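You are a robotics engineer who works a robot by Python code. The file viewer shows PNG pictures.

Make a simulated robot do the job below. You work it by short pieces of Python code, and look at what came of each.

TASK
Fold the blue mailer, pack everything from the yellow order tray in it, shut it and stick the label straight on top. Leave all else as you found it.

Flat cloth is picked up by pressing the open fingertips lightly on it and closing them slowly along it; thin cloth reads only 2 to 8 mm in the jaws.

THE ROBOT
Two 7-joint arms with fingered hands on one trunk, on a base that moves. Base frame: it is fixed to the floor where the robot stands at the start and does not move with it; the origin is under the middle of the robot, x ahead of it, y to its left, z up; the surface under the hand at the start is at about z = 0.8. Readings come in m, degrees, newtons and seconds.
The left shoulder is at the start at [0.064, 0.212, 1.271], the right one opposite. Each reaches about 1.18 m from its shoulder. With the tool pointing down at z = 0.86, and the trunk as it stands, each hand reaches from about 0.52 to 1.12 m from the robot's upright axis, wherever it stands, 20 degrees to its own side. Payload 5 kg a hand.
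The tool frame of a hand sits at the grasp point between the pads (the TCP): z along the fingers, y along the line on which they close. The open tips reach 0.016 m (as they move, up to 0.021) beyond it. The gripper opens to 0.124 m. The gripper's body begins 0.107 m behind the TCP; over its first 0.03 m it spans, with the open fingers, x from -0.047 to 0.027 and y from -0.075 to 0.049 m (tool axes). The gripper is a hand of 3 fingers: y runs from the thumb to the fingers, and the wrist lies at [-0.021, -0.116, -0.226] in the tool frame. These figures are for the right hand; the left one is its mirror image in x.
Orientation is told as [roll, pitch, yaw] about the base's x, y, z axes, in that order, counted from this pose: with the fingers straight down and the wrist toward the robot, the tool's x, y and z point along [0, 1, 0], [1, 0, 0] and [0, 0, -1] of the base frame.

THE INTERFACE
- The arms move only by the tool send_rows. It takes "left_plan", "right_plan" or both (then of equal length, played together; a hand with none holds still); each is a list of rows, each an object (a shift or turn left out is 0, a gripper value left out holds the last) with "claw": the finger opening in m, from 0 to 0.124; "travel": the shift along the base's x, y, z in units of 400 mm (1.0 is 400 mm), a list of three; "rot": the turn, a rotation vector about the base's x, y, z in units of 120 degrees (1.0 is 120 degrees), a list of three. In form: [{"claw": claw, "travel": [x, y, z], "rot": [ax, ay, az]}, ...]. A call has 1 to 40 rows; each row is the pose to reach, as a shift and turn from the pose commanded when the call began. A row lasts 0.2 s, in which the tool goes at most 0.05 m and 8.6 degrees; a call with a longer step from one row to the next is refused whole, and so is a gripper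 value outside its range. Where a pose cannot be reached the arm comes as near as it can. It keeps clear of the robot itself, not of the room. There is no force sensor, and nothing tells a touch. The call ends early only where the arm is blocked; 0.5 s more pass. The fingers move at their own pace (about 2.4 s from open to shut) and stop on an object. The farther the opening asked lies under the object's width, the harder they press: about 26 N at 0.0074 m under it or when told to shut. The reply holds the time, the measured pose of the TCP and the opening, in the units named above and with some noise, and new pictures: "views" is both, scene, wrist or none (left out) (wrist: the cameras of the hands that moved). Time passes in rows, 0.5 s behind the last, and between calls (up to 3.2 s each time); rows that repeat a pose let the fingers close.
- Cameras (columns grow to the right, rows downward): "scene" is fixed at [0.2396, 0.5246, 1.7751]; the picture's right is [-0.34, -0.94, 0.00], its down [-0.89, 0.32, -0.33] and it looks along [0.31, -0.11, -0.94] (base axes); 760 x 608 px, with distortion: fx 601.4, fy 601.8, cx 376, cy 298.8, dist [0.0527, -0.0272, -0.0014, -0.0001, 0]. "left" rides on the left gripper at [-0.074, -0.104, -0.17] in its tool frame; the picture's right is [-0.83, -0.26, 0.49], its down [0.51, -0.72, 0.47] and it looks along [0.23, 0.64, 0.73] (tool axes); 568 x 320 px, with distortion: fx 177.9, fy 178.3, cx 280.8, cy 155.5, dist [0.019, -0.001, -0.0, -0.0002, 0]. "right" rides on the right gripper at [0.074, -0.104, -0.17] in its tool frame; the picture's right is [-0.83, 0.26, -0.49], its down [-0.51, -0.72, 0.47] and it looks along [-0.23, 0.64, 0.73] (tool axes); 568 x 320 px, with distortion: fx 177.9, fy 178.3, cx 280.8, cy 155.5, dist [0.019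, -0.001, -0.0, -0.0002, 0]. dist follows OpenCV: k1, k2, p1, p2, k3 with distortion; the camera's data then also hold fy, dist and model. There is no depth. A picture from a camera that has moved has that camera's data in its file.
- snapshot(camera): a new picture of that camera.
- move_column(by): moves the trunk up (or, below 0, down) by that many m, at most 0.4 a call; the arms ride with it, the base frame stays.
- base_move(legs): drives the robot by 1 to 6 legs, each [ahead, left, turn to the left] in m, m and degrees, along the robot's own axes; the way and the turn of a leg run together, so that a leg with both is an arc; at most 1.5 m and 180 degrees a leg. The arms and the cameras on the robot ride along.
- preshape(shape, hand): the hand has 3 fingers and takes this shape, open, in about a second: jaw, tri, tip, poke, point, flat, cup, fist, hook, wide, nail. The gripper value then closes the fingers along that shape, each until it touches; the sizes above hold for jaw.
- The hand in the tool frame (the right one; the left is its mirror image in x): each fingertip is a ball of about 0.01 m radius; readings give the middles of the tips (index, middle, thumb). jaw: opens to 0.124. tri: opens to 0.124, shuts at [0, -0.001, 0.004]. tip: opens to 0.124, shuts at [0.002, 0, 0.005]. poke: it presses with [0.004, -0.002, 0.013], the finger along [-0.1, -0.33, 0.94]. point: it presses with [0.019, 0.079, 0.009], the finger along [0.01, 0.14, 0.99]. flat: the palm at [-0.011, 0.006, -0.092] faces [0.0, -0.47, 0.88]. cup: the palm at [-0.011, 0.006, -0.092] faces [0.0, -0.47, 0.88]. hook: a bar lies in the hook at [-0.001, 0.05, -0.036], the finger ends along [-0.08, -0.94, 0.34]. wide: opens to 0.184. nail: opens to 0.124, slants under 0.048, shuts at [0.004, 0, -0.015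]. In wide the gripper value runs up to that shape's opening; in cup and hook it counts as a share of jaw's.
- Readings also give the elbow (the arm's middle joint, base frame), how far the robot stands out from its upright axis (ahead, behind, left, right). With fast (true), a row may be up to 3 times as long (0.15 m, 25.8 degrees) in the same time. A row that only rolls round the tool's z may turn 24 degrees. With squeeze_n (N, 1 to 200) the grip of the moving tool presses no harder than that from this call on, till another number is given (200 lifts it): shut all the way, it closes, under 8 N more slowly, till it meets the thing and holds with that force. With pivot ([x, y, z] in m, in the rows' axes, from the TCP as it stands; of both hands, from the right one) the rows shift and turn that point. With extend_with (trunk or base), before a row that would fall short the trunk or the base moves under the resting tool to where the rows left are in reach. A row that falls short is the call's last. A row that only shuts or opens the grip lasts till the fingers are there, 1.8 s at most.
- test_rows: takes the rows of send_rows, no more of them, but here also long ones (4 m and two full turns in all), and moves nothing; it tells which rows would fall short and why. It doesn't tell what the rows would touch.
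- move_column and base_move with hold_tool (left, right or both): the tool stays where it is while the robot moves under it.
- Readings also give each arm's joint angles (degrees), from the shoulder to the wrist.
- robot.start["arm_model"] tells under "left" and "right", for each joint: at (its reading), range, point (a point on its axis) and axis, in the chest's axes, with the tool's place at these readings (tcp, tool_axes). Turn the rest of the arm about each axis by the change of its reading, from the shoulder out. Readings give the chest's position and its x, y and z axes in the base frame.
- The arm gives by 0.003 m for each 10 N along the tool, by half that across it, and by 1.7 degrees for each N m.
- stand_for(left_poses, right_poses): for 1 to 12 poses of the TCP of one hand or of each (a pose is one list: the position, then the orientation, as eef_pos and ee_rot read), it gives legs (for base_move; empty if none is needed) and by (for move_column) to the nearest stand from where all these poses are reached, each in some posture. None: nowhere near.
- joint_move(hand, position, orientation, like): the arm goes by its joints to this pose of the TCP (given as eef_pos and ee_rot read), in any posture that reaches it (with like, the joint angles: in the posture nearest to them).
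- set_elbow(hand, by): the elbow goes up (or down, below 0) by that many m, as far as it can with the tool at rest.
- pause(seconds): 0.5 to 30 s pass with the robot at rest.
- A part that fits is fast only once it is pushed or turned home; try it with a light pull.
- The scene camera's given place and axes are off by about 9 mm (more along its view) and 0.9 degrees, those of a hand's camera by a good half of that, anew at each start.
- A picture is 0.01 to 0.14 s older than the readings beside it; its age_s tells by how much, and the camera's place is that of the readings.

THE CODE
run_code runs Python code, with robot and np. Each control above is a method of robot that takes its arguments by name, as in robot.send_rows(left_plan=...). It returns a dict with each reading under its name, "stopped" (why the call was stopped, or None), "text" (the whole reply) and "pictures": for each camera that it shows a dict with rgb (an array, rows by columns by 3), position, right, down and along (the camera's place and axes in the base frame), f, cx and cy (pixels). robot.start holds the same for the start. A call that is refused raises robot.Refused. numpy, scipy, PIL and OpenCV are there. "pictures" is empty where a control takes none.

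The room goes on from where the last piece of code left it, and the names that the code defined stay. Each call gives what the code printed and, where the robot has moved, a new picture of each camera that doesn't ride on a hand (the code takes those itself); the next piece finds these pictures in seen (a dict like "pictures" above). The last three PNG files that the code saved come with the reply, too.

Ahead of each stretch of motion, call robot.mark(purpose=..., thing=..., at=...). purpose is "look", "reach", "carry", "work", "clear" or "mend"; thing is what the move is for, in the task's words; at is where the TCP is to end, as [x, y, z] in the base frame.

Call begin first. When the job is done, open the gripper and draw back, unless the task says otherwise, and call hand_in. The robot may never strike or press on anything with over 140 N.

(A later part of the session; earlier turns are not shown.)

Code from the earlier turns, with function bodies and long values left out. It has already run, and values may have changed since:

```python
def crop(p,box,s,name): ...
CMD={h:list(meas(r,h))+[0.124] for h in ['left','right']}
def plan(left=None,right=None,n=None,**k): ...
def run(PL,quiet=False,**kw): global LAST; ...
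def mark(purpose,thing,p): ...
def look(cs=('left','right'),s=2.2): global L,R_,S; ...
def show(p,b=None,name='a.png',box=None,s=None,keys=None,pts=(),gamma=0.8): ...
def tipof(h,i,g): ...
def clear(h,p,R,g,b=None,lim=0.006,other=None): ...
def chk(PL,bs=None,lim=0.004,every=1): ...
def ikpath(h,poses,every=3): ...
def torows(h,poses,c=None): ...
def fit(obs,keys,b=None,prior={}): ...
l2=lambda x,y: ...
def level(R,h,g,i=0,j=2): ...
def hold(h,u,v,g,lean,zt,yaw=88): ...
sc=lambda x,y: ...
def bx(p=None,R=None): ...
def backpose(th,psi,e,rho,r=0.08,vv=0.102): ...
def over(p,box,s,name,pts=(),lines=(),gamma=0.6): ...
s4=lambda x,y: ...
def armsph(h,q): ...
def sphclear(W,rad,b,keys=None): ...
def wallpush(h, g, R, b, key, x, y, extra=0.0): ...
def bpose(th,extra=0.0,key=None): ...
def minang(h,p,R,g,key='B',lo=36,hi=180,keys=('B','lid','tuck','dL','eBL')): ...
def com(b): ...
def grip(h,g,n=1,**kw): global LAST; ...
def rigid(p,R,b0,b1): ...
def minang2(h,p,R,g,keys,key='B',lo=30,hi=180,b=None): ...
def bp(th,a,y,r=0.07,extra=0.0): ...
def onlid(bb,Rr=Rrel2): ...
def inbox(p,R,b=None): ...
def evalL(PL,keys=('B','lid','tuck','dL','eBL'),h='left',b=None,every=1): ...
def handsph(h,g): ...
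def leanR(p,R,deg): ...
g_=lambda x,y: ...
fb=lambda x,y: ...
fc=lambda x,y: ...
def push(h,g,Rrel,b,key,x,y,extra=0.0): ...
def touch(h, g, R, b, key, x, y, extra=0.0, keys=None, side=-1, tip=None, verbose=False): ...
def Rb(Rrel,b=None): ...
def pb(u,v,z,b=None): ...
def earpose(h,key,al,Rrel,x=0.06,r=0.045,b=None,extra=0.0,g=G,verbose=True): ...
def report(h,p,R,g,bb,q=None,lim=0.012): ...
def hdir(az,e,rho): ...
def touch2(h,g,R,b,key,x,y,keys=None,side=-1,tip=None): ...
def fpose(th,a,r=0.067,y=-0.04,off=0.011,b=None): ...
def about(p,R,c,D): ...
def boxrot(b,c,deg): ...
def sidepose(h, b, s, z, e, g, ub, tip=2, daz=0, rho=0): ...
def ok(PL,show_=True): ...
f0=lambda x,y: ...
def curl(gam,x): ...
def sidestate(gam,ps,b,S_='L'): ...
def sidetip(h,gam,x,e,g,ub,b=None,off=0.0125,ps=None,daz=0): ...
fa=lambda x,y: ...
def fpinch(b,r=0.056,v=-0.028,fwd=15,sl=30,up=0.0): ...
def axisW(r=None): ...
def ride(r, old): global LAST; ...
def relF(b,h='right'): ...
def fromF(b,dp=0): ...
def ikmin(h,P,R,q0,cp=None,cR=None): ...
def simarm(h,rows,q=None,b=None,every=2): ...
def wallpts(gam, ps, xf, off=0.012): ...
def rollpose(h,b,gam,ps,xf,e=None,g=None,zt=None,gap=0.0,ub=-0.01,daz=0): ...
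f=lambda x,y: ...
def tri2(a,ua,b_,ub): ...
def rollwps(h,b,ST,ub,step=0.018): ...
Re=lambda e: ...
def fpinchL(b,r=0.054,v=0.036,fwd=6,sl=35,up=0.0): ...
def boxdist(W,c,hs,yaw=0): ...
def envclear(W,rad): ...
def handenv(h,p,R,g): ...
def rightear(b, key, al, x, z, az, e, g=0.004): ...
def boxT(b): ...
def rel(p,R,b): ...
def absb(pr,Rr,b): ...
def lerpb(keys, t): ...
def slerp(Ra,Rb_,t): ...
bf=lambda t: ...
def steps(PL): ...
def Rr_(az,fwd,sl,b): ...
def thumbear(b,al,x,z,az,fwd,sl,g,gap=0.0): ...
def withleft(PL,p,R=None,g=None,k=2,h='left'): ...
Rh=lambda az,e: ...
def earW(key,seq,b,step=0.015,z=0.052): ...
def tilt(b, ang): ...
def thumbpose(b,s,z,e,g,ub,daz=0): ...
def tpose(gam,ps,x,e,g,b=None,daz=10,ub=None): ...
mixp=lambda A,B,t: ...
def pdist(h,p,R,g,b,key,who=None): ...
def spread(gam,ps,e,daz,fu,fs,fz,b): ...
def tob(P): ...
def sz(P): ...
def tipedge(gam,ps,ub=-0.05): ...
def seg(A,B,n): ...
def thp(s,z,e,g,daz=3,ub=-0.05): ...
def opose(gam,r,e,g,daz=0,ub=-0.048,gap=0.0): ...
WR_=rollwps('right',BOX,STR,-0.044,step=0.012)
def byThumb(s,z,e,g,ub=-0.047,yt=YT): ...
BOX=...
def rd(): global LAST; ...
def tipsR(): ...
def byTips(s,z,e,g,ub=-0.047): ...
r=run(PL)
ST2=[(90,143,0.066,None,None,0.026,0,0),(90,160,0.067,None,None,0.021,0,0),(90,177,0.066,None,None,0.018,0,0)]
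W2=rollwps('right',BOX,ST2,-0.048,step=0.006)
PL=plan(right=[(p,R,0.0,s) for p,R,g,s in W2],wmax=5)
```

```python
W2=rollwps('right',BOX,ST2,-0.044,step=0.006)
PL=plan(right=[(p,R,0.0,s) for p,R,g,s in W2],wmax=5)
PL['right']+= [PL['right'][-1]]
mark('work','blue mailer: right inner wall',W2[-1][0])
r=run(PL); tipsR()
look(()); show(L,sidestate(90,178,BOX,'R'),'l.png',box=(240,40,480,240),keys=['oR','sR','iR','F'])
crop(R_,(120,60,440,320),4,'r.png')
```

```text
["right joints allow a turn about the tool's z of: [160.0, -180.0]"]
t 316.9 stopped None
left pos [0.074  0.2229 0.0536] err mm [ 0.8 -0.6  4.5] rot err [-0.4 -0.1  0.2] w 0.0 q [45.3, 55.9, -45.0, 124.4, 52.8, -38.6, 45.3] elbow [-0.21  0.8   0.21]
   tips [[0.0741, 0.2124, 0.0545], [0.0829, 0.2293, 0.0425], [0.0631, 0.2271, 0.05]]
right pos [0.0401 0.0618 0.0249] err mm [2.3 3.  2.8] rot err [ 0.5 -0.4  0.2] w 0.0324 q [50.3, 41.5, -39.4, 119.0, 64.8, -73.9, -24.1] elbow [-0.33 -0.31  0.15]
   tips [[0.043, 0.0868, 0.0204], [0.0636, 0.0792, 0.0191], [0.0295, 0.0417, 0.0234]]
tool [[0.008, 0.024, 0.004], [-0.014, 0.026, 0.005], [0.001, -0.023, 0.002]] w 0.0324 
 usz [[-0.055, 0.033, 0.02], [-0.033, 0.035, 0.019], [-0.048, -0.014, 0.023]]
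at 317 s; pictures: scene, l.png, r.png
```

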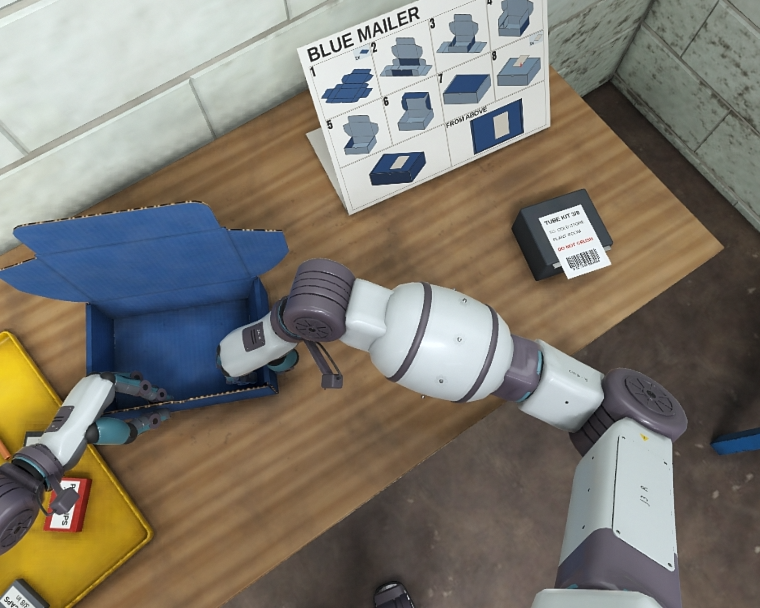

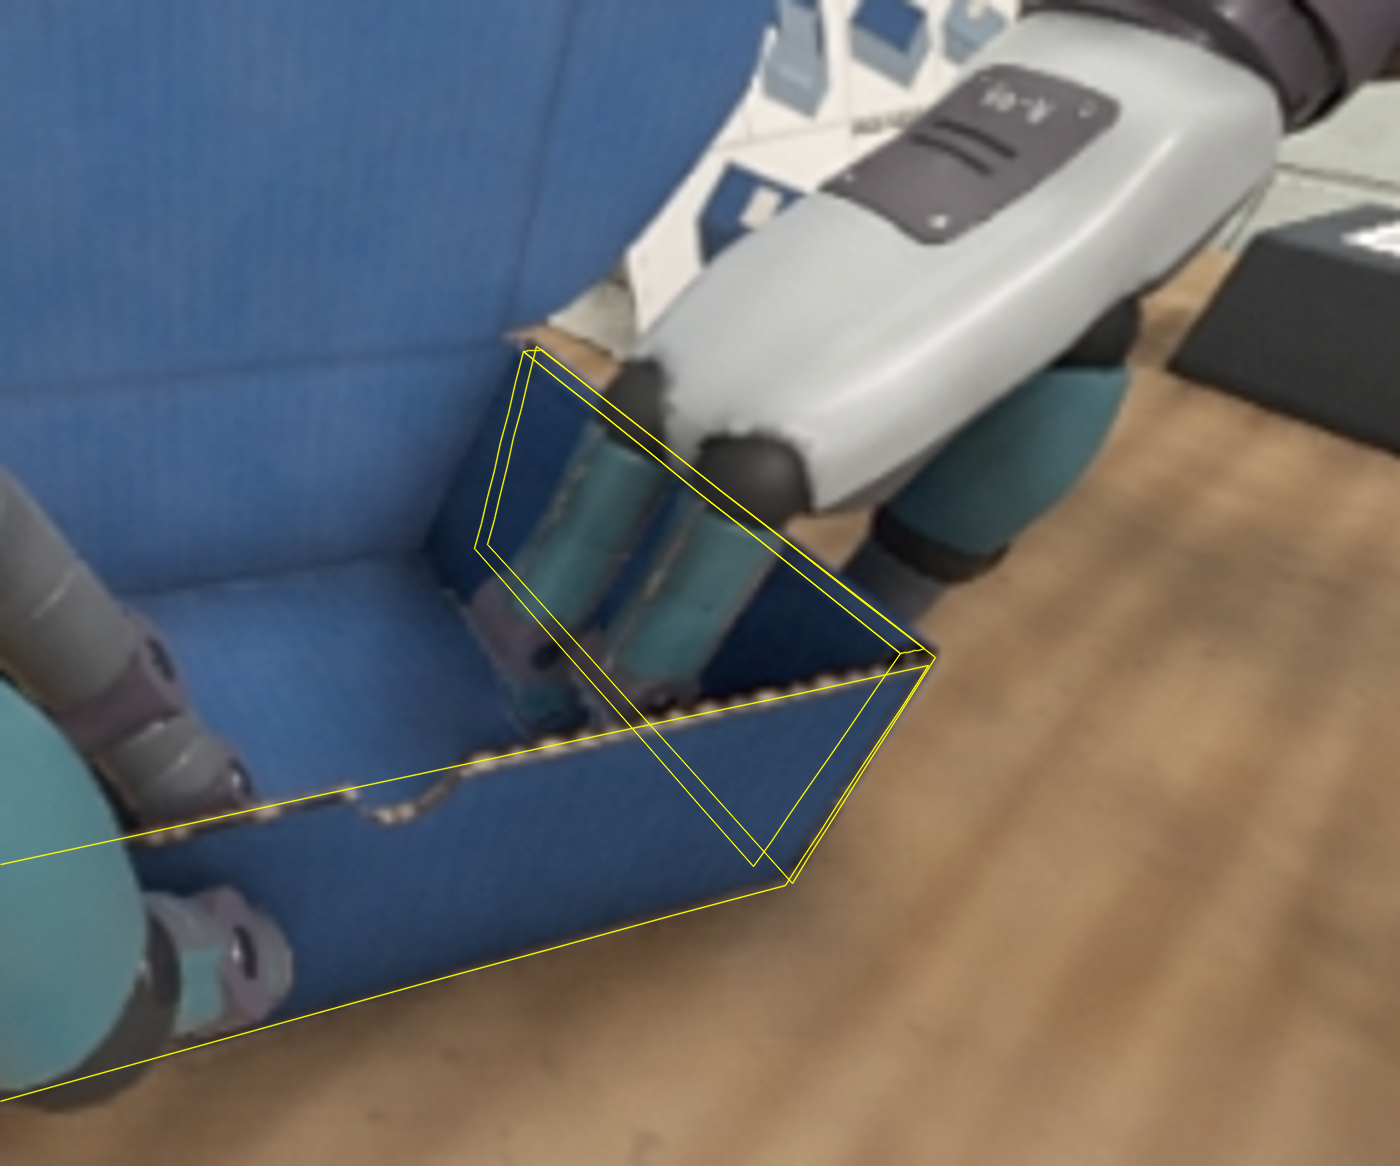

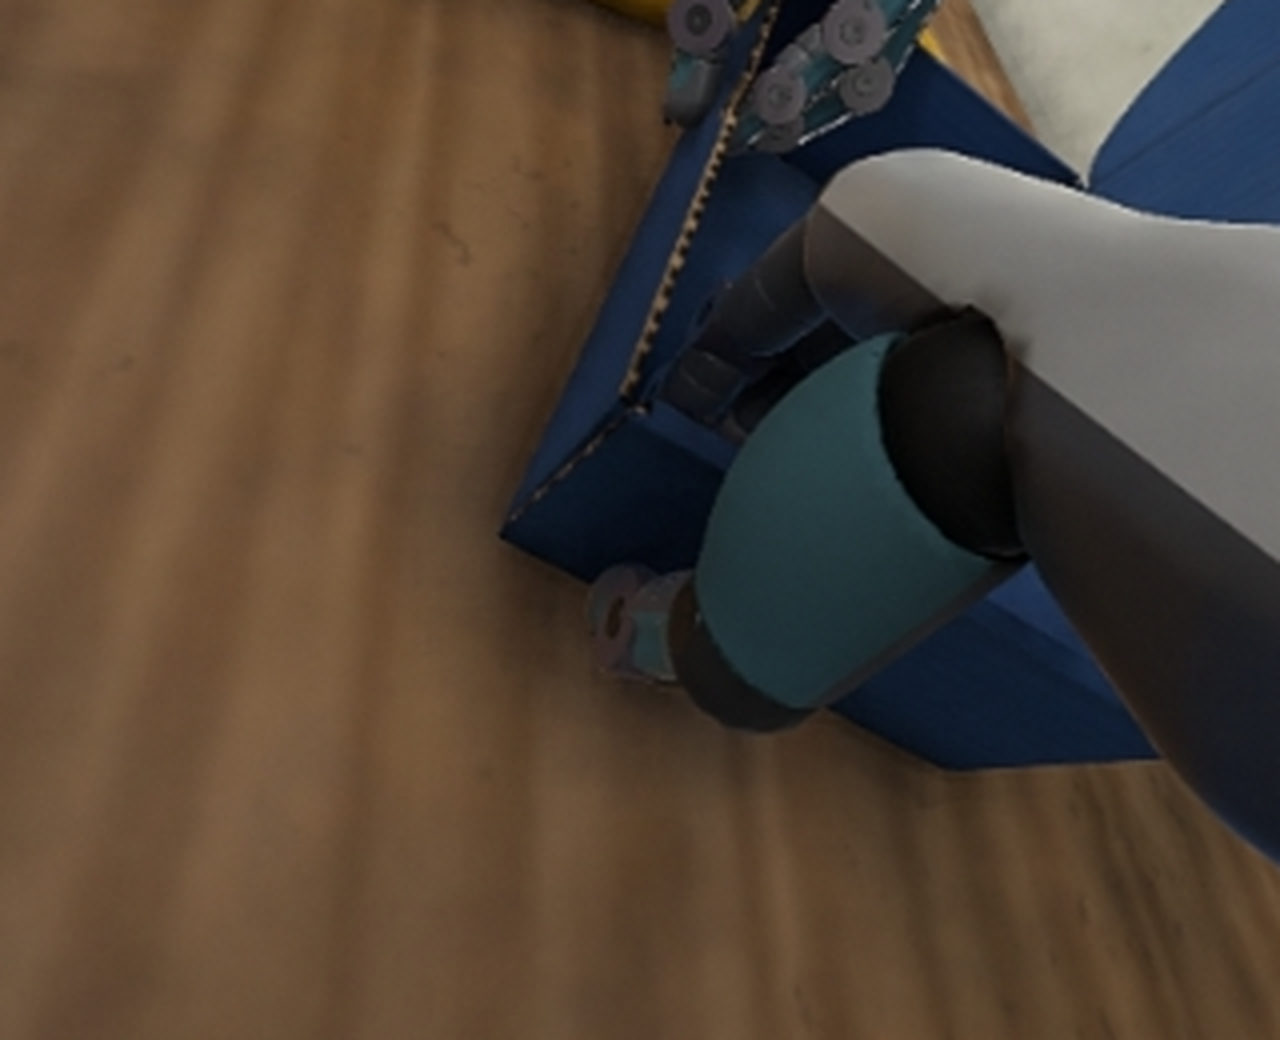

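```python
def rp(s,z,e,ub=-0.048): return (pb(ub,-(0.132-s),z,BOX),Rh(90,e),0.0)
print(sz(CMD['right'][0]))
A=rp(0.003,0.023,82)
PL={'right':seg(CMD['right'],A,4)+[A]}
steps(PL)
mark('work','blue mailer: right inner wall',A[0])
r=run(PL); tipsR()
look(()); show(L,sidestate(90,178,BOX,'R'),'l.png',box=(240,40,480,240),keys=['oR','sR','iR','F'])
crop(R_,(120,60,440,320),4,'r.png')
```

```text
[-0.0476      0.00511602  0.02210647]
right max step 0.0006 2.5
["right joints allow a turn about the tool's z of: [160.0, -180.0]"]
t 318.4 stopped None
left pos [0.0737 0.2225 0.0535] err mm [ 0.5 -1.   4.4] rot err [-0.4 -0.1  0.2] w 0.0 q [45.2, 55.9, -45.0, 124.5, 52.8, -38.6, 45.3] elbow [-0.21  0.8   0.21]
   tips [[0.0738, 0.212, 0.0544], [0.0826, 0.2289, 0.0424], [0.0628, 0.2266, 0.0499]]
right pos [0.036  0.0591 0.0233] err mm [-0.5  2.1  0.3] rot err [-0.   0.2  0.3] w 0.0309 q [44.8, 43.8, -35.0, 118.8, 71.2, -65.1, -30.9] elbow [-0.37 -0.32  0.14]
   tips [[0.039, 0.0847, 0.0221], [0.0611, 0.0738, 0.0219], [0.0272, 0.0435, 0.0202]]
tool [[0.008, 0.024, 0.005], [-0.016, 0.024, 0.005], [0.002, -0.018, 0.001]] w 0.0309 
 usz [[-0.058, 0.029, 0.022], [-0.033, 0.029, 0.022], [-0.051, -0.013, 0.02]]
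at 318 s; pictures: scene, l.png, r.png
```

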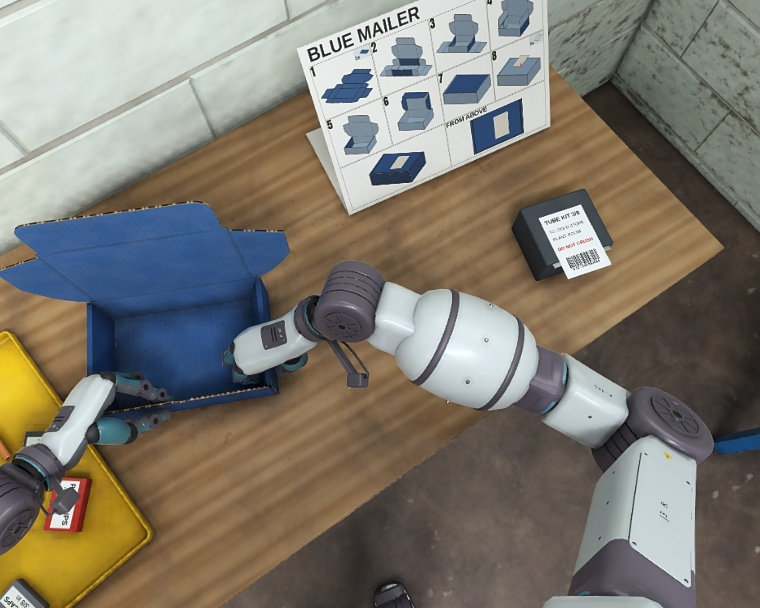

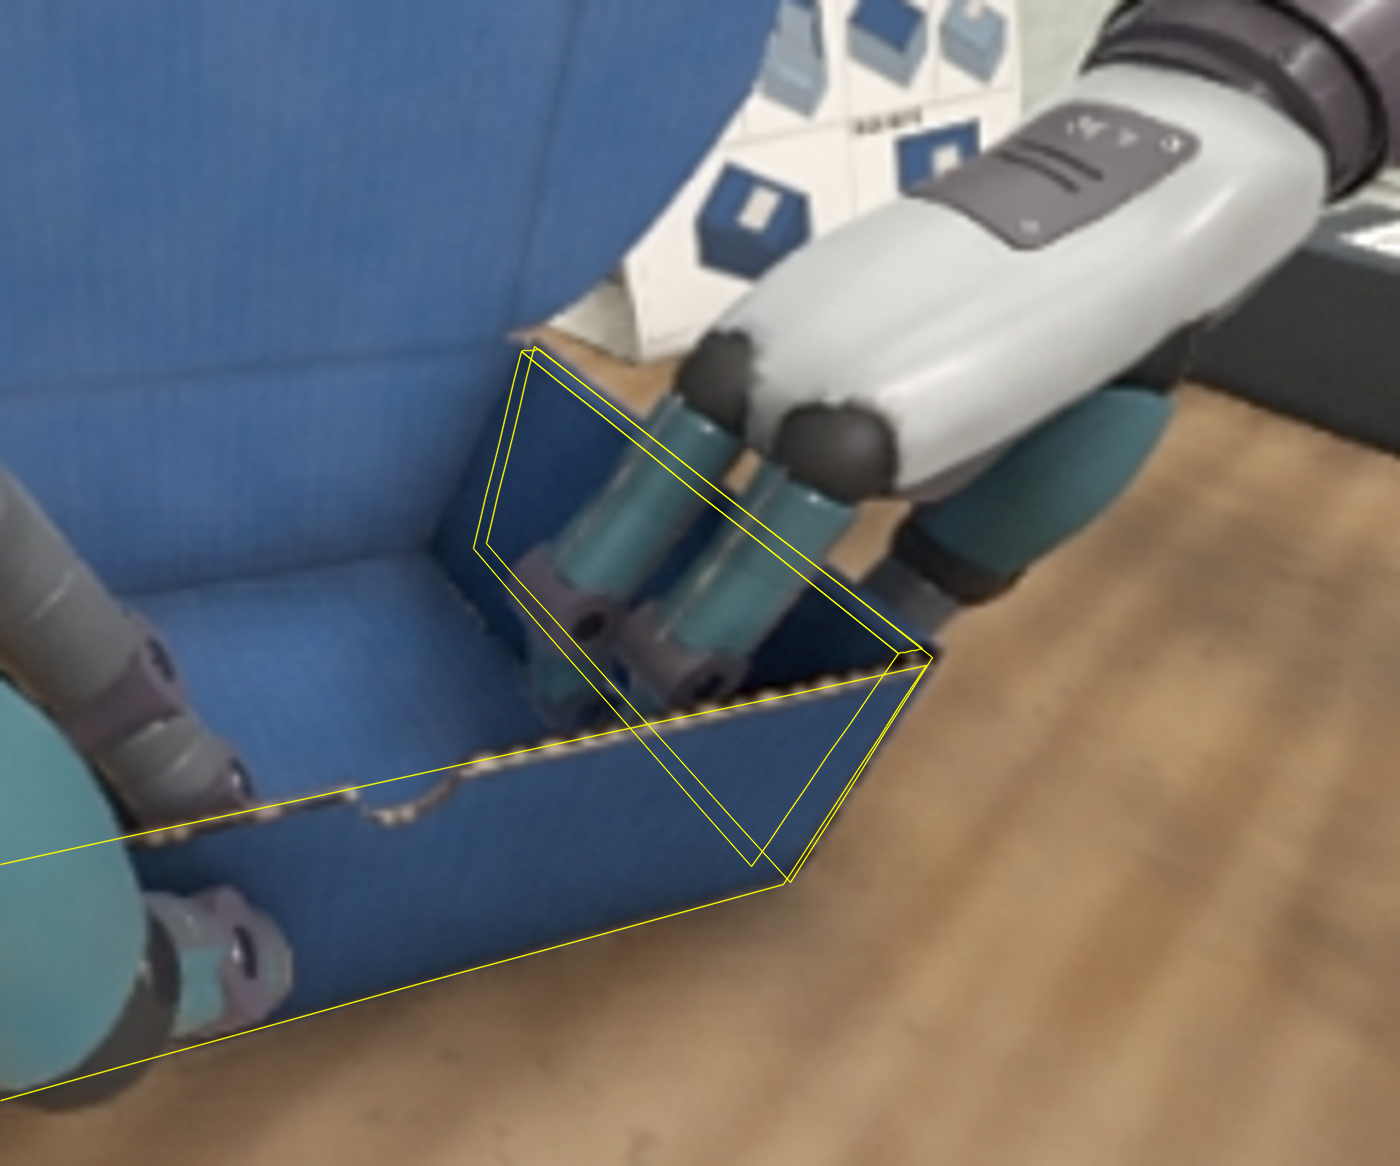

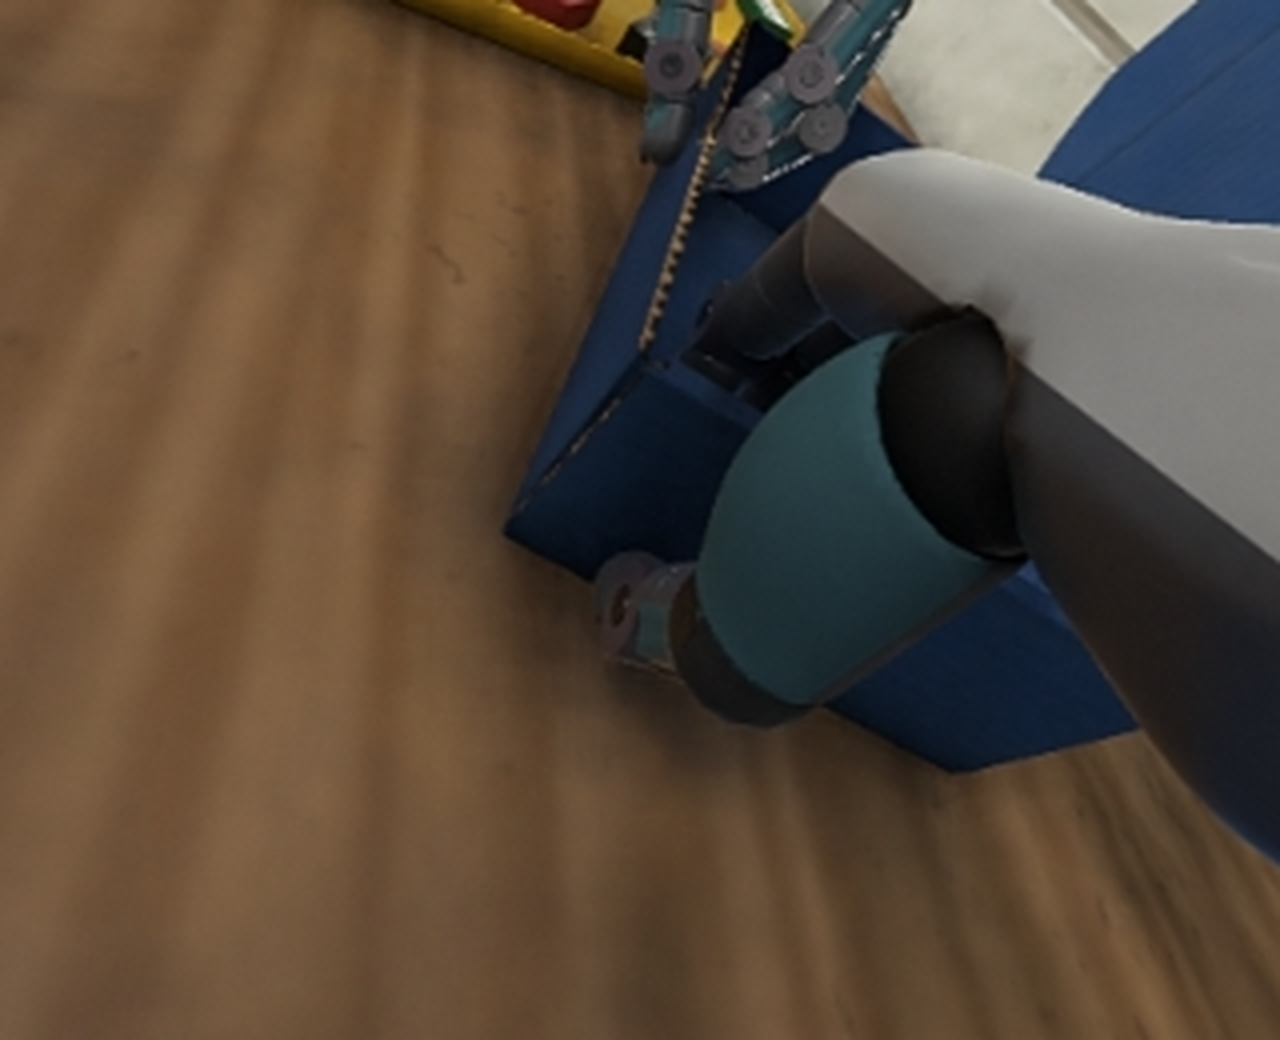

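```python
A=rp(0.006,0.0195,95); A=(A[0],A[1],0.031)
B=rp(0.004,0.0195,94)
C=rp(0.002,0.019,82)
PL={'right':[(p,R,0.031) for p,R,g in seg(CMD['right'],A,3)]+[B,B]+seg(B,C,4)+[C]}
steps(PL); ok(PL)
mark('work','blue mailer: right inner wall',C[0])
r=run(PL); tipsR()
look(()); show(L,sidestate(90,178,BOX,'R'),'l.png',box=(240,40,480,240),keys=['oR','sR','iR','F'])
crop(R_,(120,60,440,320),4,'r.png')
```

```text
right max step 0.002 4.3
every row is in reach
["right joints allow a turn about the tool's z of: [160.0, -180.0]"]
t 320.9 stopped None
left pos [0.0744 0.2236 0.0529] err mm [1.2 0.1 3.8] rot err [-0.2 -0.2  0.3] w 0.0 q [45.3, 56.1, -44.9, 124.4, 53.0, -38.6, 45.1] elbow [-0.21  0.79  0.21]
   tips [[0.0745, 0.213, 0.0538], [0.0833, 0.23, 0.0418], [0.0635, 0.2277, 0.0493]]
right pos [0.0355 0.0534 0.0196] err mm [-0.7 -2.7  0.6] rot err [-0.2 -0.   0.2] w 0.0166 q [44.2, 44.5, -34.9, 118.8, 71.2, -64.4, -31.4] elbow [-0.38 -0.32  0.15]
   tips [[0.0334, 0.0701, 0.019], [0.0553, 0.0607, 0.0185], [0.0314, 0.0459, 0.0179]]
tool [[0.009, 0.014, 0.002], [-0.015, 0.015, 0.003], [0.0, -0.009, 0.0]] w 0.0166 
 usz [[-0.056, 0.013, 0.019], [-0.033, 0.014, 0.018], [-0.048, -0.009, 0.018]]
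at 321 s; pictures: scene, l.png, r.png
```

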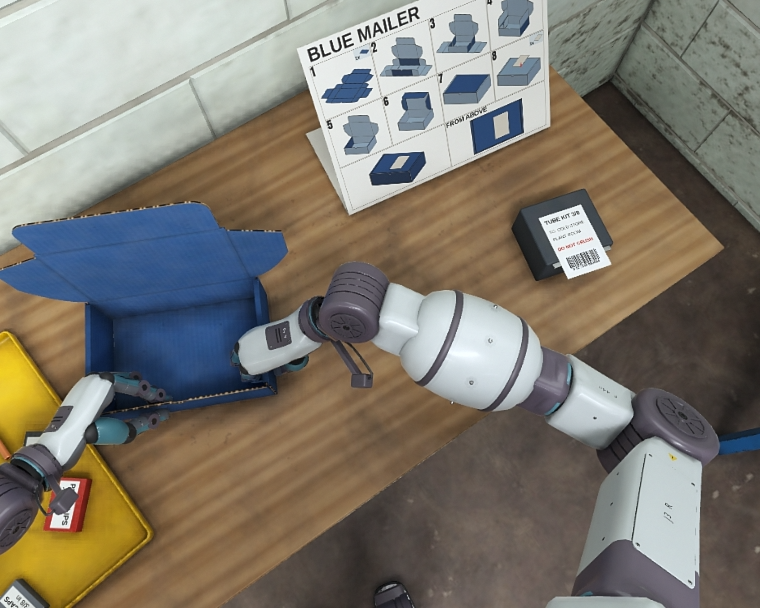

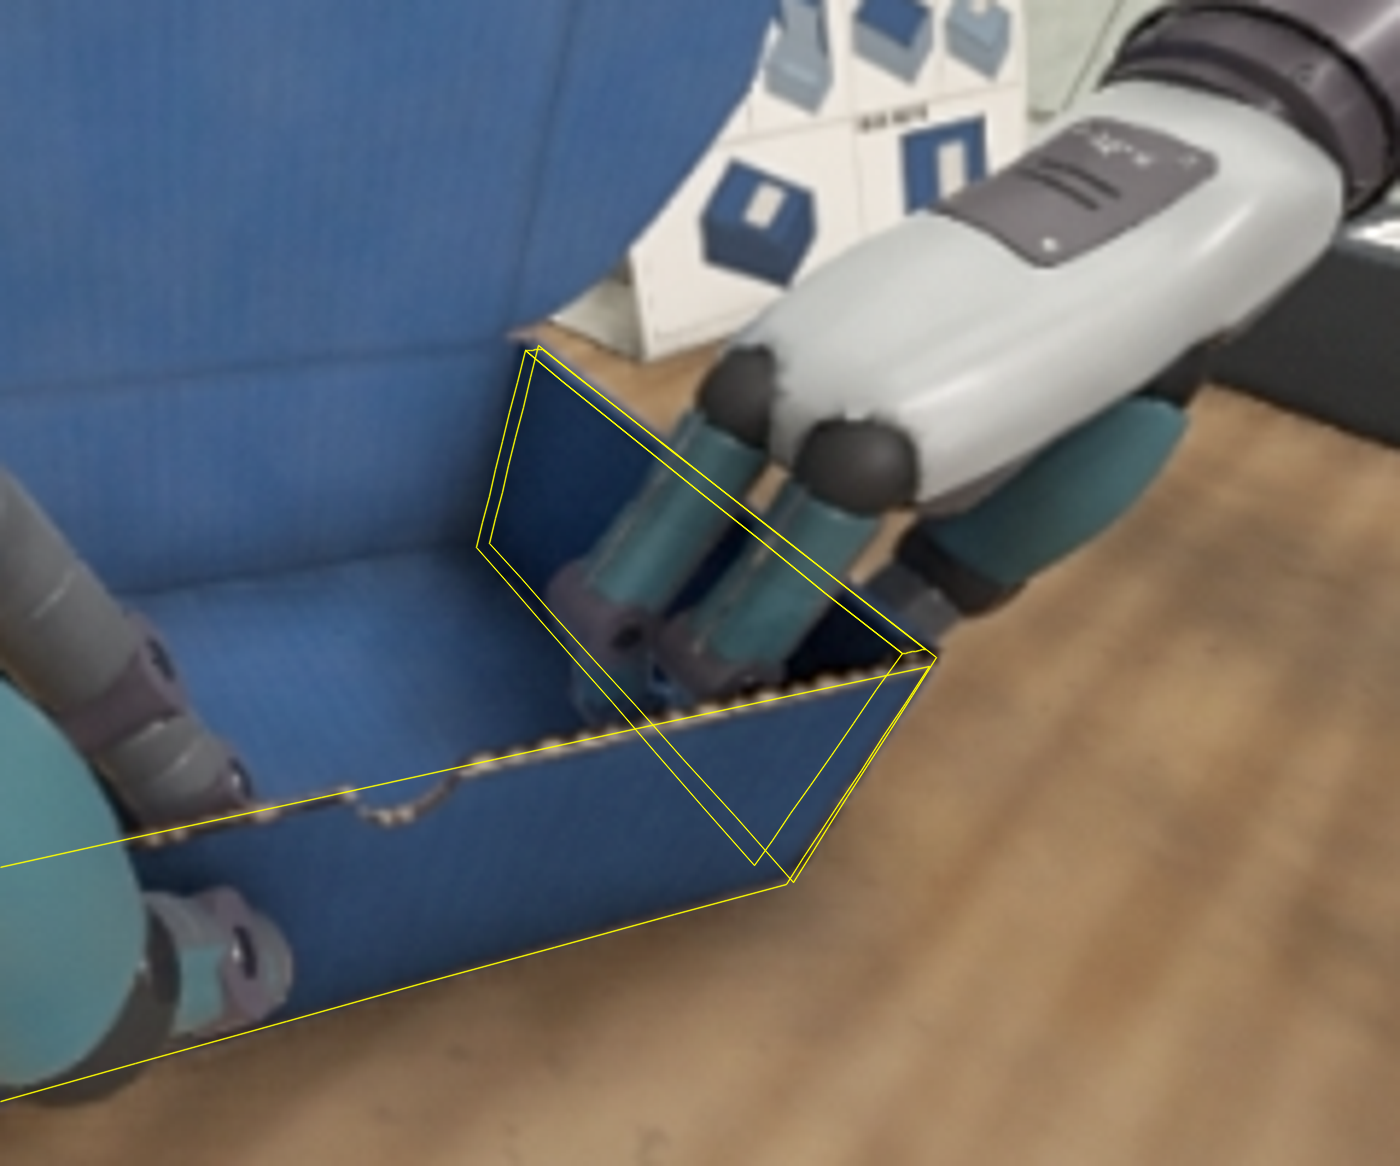

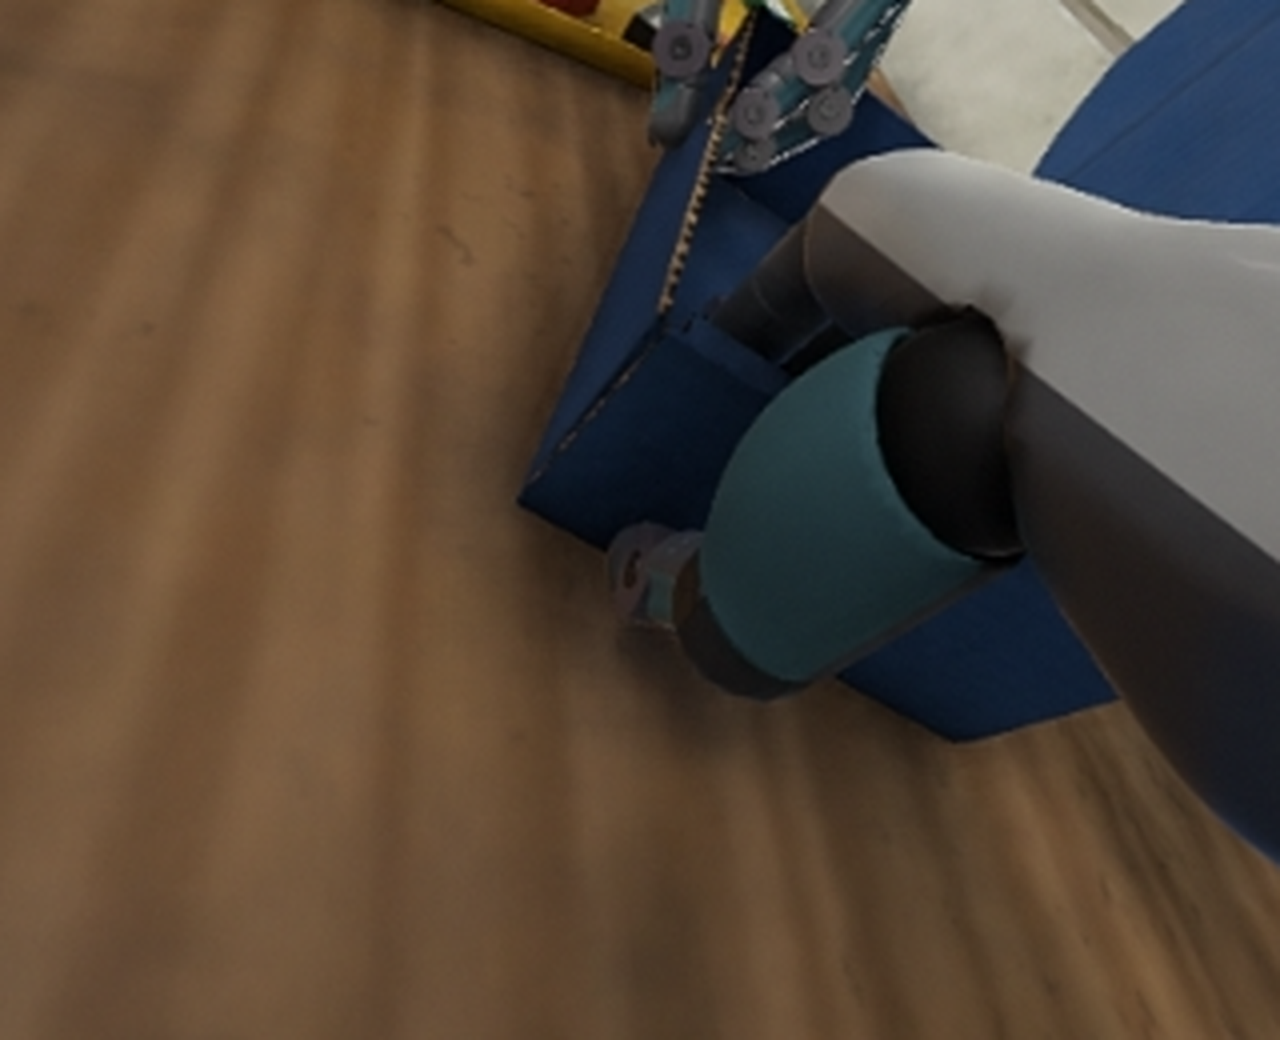

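```python
A=rp(0.002,0.012,97)
PL={'right':seg(CMD['right'],A,3)}
mark('work','blue mailer: right tabs',A[0])
r=run(PL); tipsR()
B=rp(0.003,0.022,94); B=(B[0],B[1],0.03)
C=rp(0.003,0.06,90,ub=-0.03); C=(C[0],C[1],0.045)
D=rp(0.003,0.11,88,ub=-0.012); D=(D[0],D[1],0.04)
PL={'right':seg(CMD['right'],B,2)+seg(B,C,2)+seg(C,D,2)}
steps(PL); ok(PL)
mark('clear','blue mailer: right side wall',D[0])
r=run(PL); tipsR()
look(()); BOX=sidestate(90,180,BOX,'R'); show(L,BOX,'l.png',box=(240,40,480,240),keys=['oR','sR','iR','F'])
show(R_,BOX,'r.png',box=(120,60,440,320),keys=['oR','sR','iR','F'])
show(S,BOX,'s.png',box=(60,260,320,440),keys=['oR','sR','iR','F','oL','sL','iL','B'])
```

```text
["right joints allow a turn about the tool's z of: [160.0, -180.0]"]
t 321.9 stopped None
left pos [0.0749 0.223  0.0535] err mm [ 1.7 -0.5  4.4] rot err [-0.3 -0.4  0.2] w 0.0 q [45.3, 56.0, -45.0, 124.4, 53.0, -38.6, 45.1] elbow [-0.2   0.79  0.21]
   tips [[0.0763, 0.2134, 0.0535], [0.0847, 0.2306, 0.0408], [0.0647, 0.2275, 0.0496]]
right pos [0.0379 0.0552 0.019 ] err mm [ 1.7 -0.9  7. ] rot err [ 0.4 -0.4  0.3] w 0.0167 q [52.7, 40.9, -42.1, 118.3, 62.5, -78.3, -22.1] elbow [-0.32 -0.3   0.15]
   tips [[0.035, 0.0703, 0.0138], [0.058, 0.0613, 0.0148], [0.032, 0.0459, 0.0195]]
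tool [[0.009, 0.013, 0.004], [-0.016, 0.014, 0.003], [0.001, -0.011, 0.001]] w 0.0167 
 usz [[-0.055, 0.014, 0.014], [-0.03, 0.016, 0.015], [-0.047, -0.009, 0.02]]
right max step 0.0266 2.0
every row is in reach
["right joints allow a turn about the tool's z of: [100.0, -180.0]"]
t 323.6 stopped None
left pos [0.0753 0.2229 0.0534] err mm [ 2.1 -0.6  4.3] rot err [-0.4 -0.4  0.2] w 0.0 q [45.3, 56.0, -44.9, 124.5, 52.9, -38.6, 45.2] elbow [-0.21  0.8   0.21]
   tips [[0.0767, 0.2133, 0.0534], [0.085, 0.2305, 0.0407], [0.065, 0.2274, 0.0495]]
right pos [0.0688 0.0424 0.1088] err mm [-0.3  0.7 -1.2] rot err [-0.1 -0.2  0.4] w 0.0361 q [56.5, 42.5, -35.3, 118.8, 73.2, -77.5, -23.9] elbow [-0.3  -0.32  0.18]
   tips [[0.0724, 0.0727, 0.1046], [0.0942, 0.061, 0.1046], [0.0565, 0.0158, 0.104]]
tool [[0.01, 0.029, 0.005], [-0.015, 0.027, 0.005], [0.0, -0.029, 0.004]] w 0.0361 
 usz [[-0.022, 0.032, 0.105], [0.002, 0.031, 0.105], [-0.012, -0.026, 0.104]]
at 324 s; pictures: scene, l.png, r.png, s.png
```

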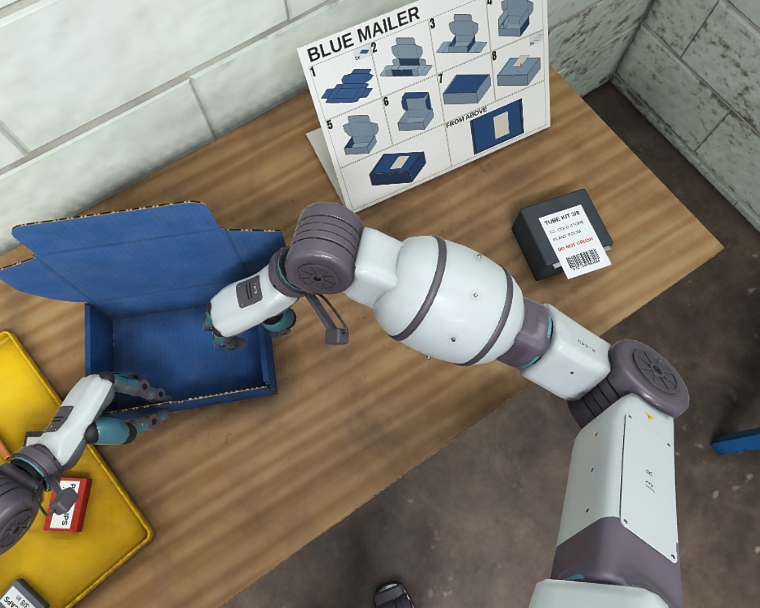

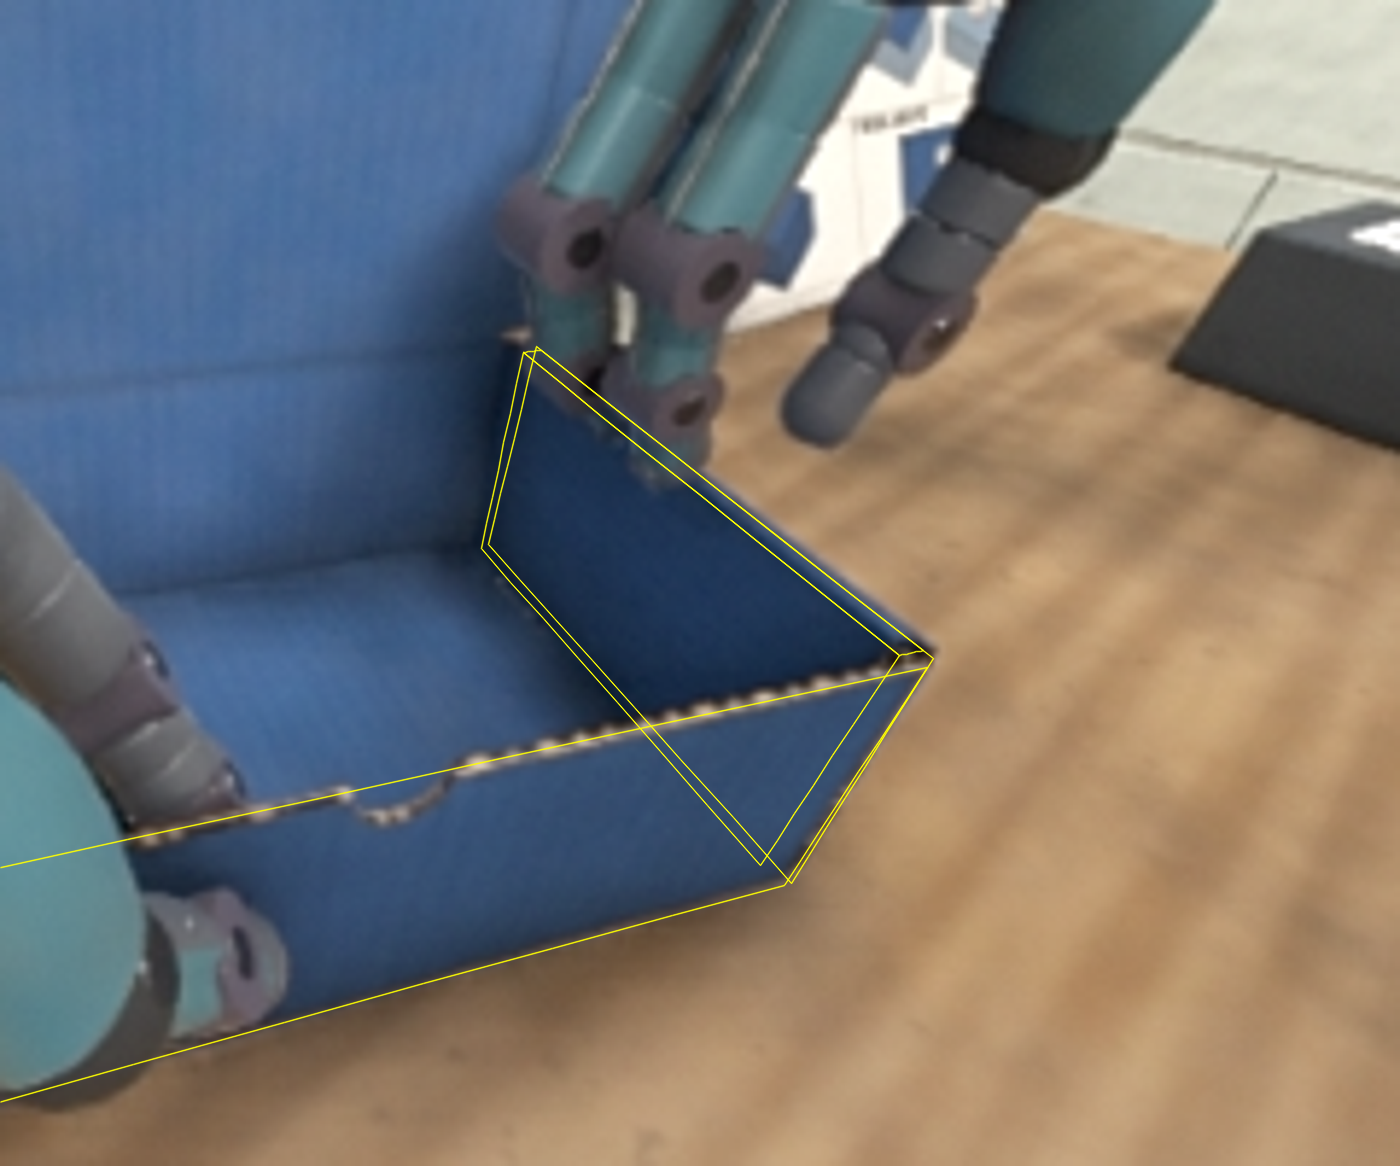

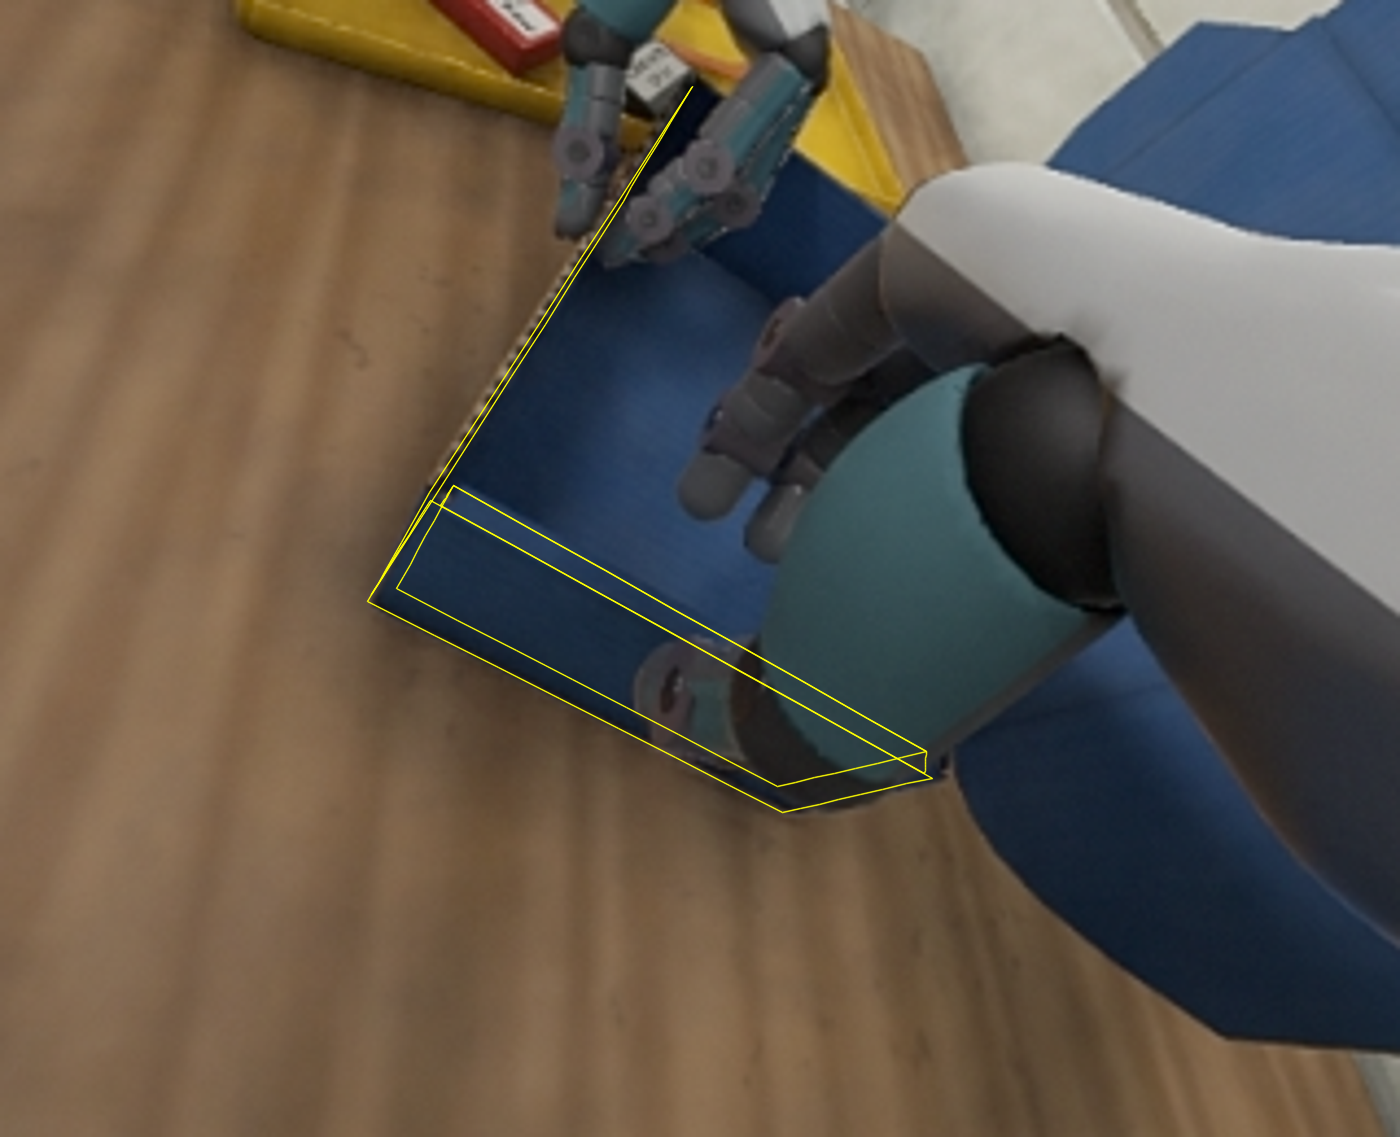

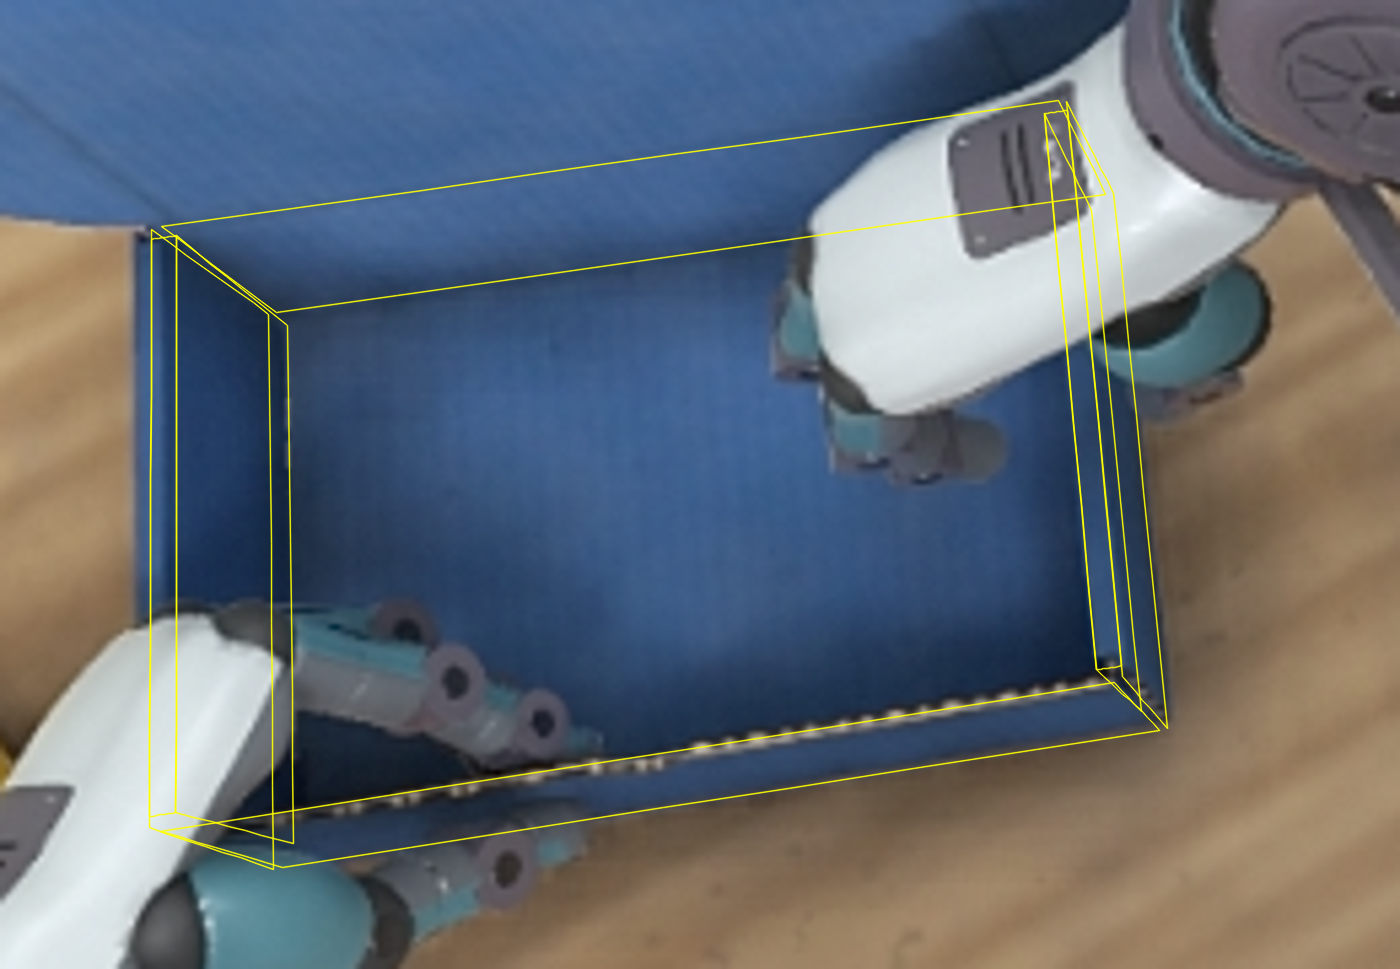

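```python
BOX['oL']=88; BOX['oR']=88.5
BOX['u'],BOX['v']=pb(0,0.002,0)[:2]
p0,R0,_=CMD['left']
pL=lambda z,u=-0.012:pb(u,0.1305,z)
pR=lambda z,u=-0.008:pb(u,-0.1305,z)
WL=[(p0+[0,0,0.004],R0,0.03),(p0+pb(0,0.012,0.05)-pb(0,0,0),R0,0.036),(pb(-0.06,0.09,0.125),slerp(R0,Re(80),0.5),0.01),(pL(0.112),Re(86),0.0)]
PL=plan(left=WL)
n=len(PL['left']); print(n)
withleft(PL,pR(0.112),Rh(90,88),0.0,k=4,h='right')
steps(PL); ok(PL); chk(PL,lim=0.005)
simarm('left',PL['left'],every=3)
```

```text
17
left max step 0.0369 7.1
right max step 0.0011 0.0
every row is in reach
0 {'left': {'F': ('thumb', 1)}}
0 [0.073 0.224 0.05 ] [ 45  56 -45 124  53 -39  45] 0.0 0.0 el [-0.21  0.79  0.21] env 92 box 193
3 [0.077 0.232 0.089] [ 48  58 -44 127  56 -41  46] 0.0 0.0 el [-0.2   0.8   0.23] env 124 box 217
6 [0.096 0.246 0.11 ] [ 55  59 -45 121  81 -42  11] 0.0 0.0 el [-0.17  0.8   0.25] env 147 box 224
9 [0.116 0.26  0.123] [ 59  55 -44 113  98 -53 -19] 0.0 0.0 el [-0.15  0.78  0.25] env 147 box 228
12 [0.143 0.268 0.12 ] [ 66  50 -45 105 102 -68 -40] 0.0 0.0 el [-0.1   0.74  0.24] env 144 box 204
15 [0.171 0.276 0.114] [ 73  45 -49  98 101 -80 -58] 0.0 0.0 el [-0.07  0.71  0.25] env 152 box 163
16 [0.18  0.278 0.112] [ 75  44 -50  96 100 -84 -64] 0.0 0.0 el [-0.05  0.7   0.26] env 156 box 152
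at 324 s; pictures: scene
```

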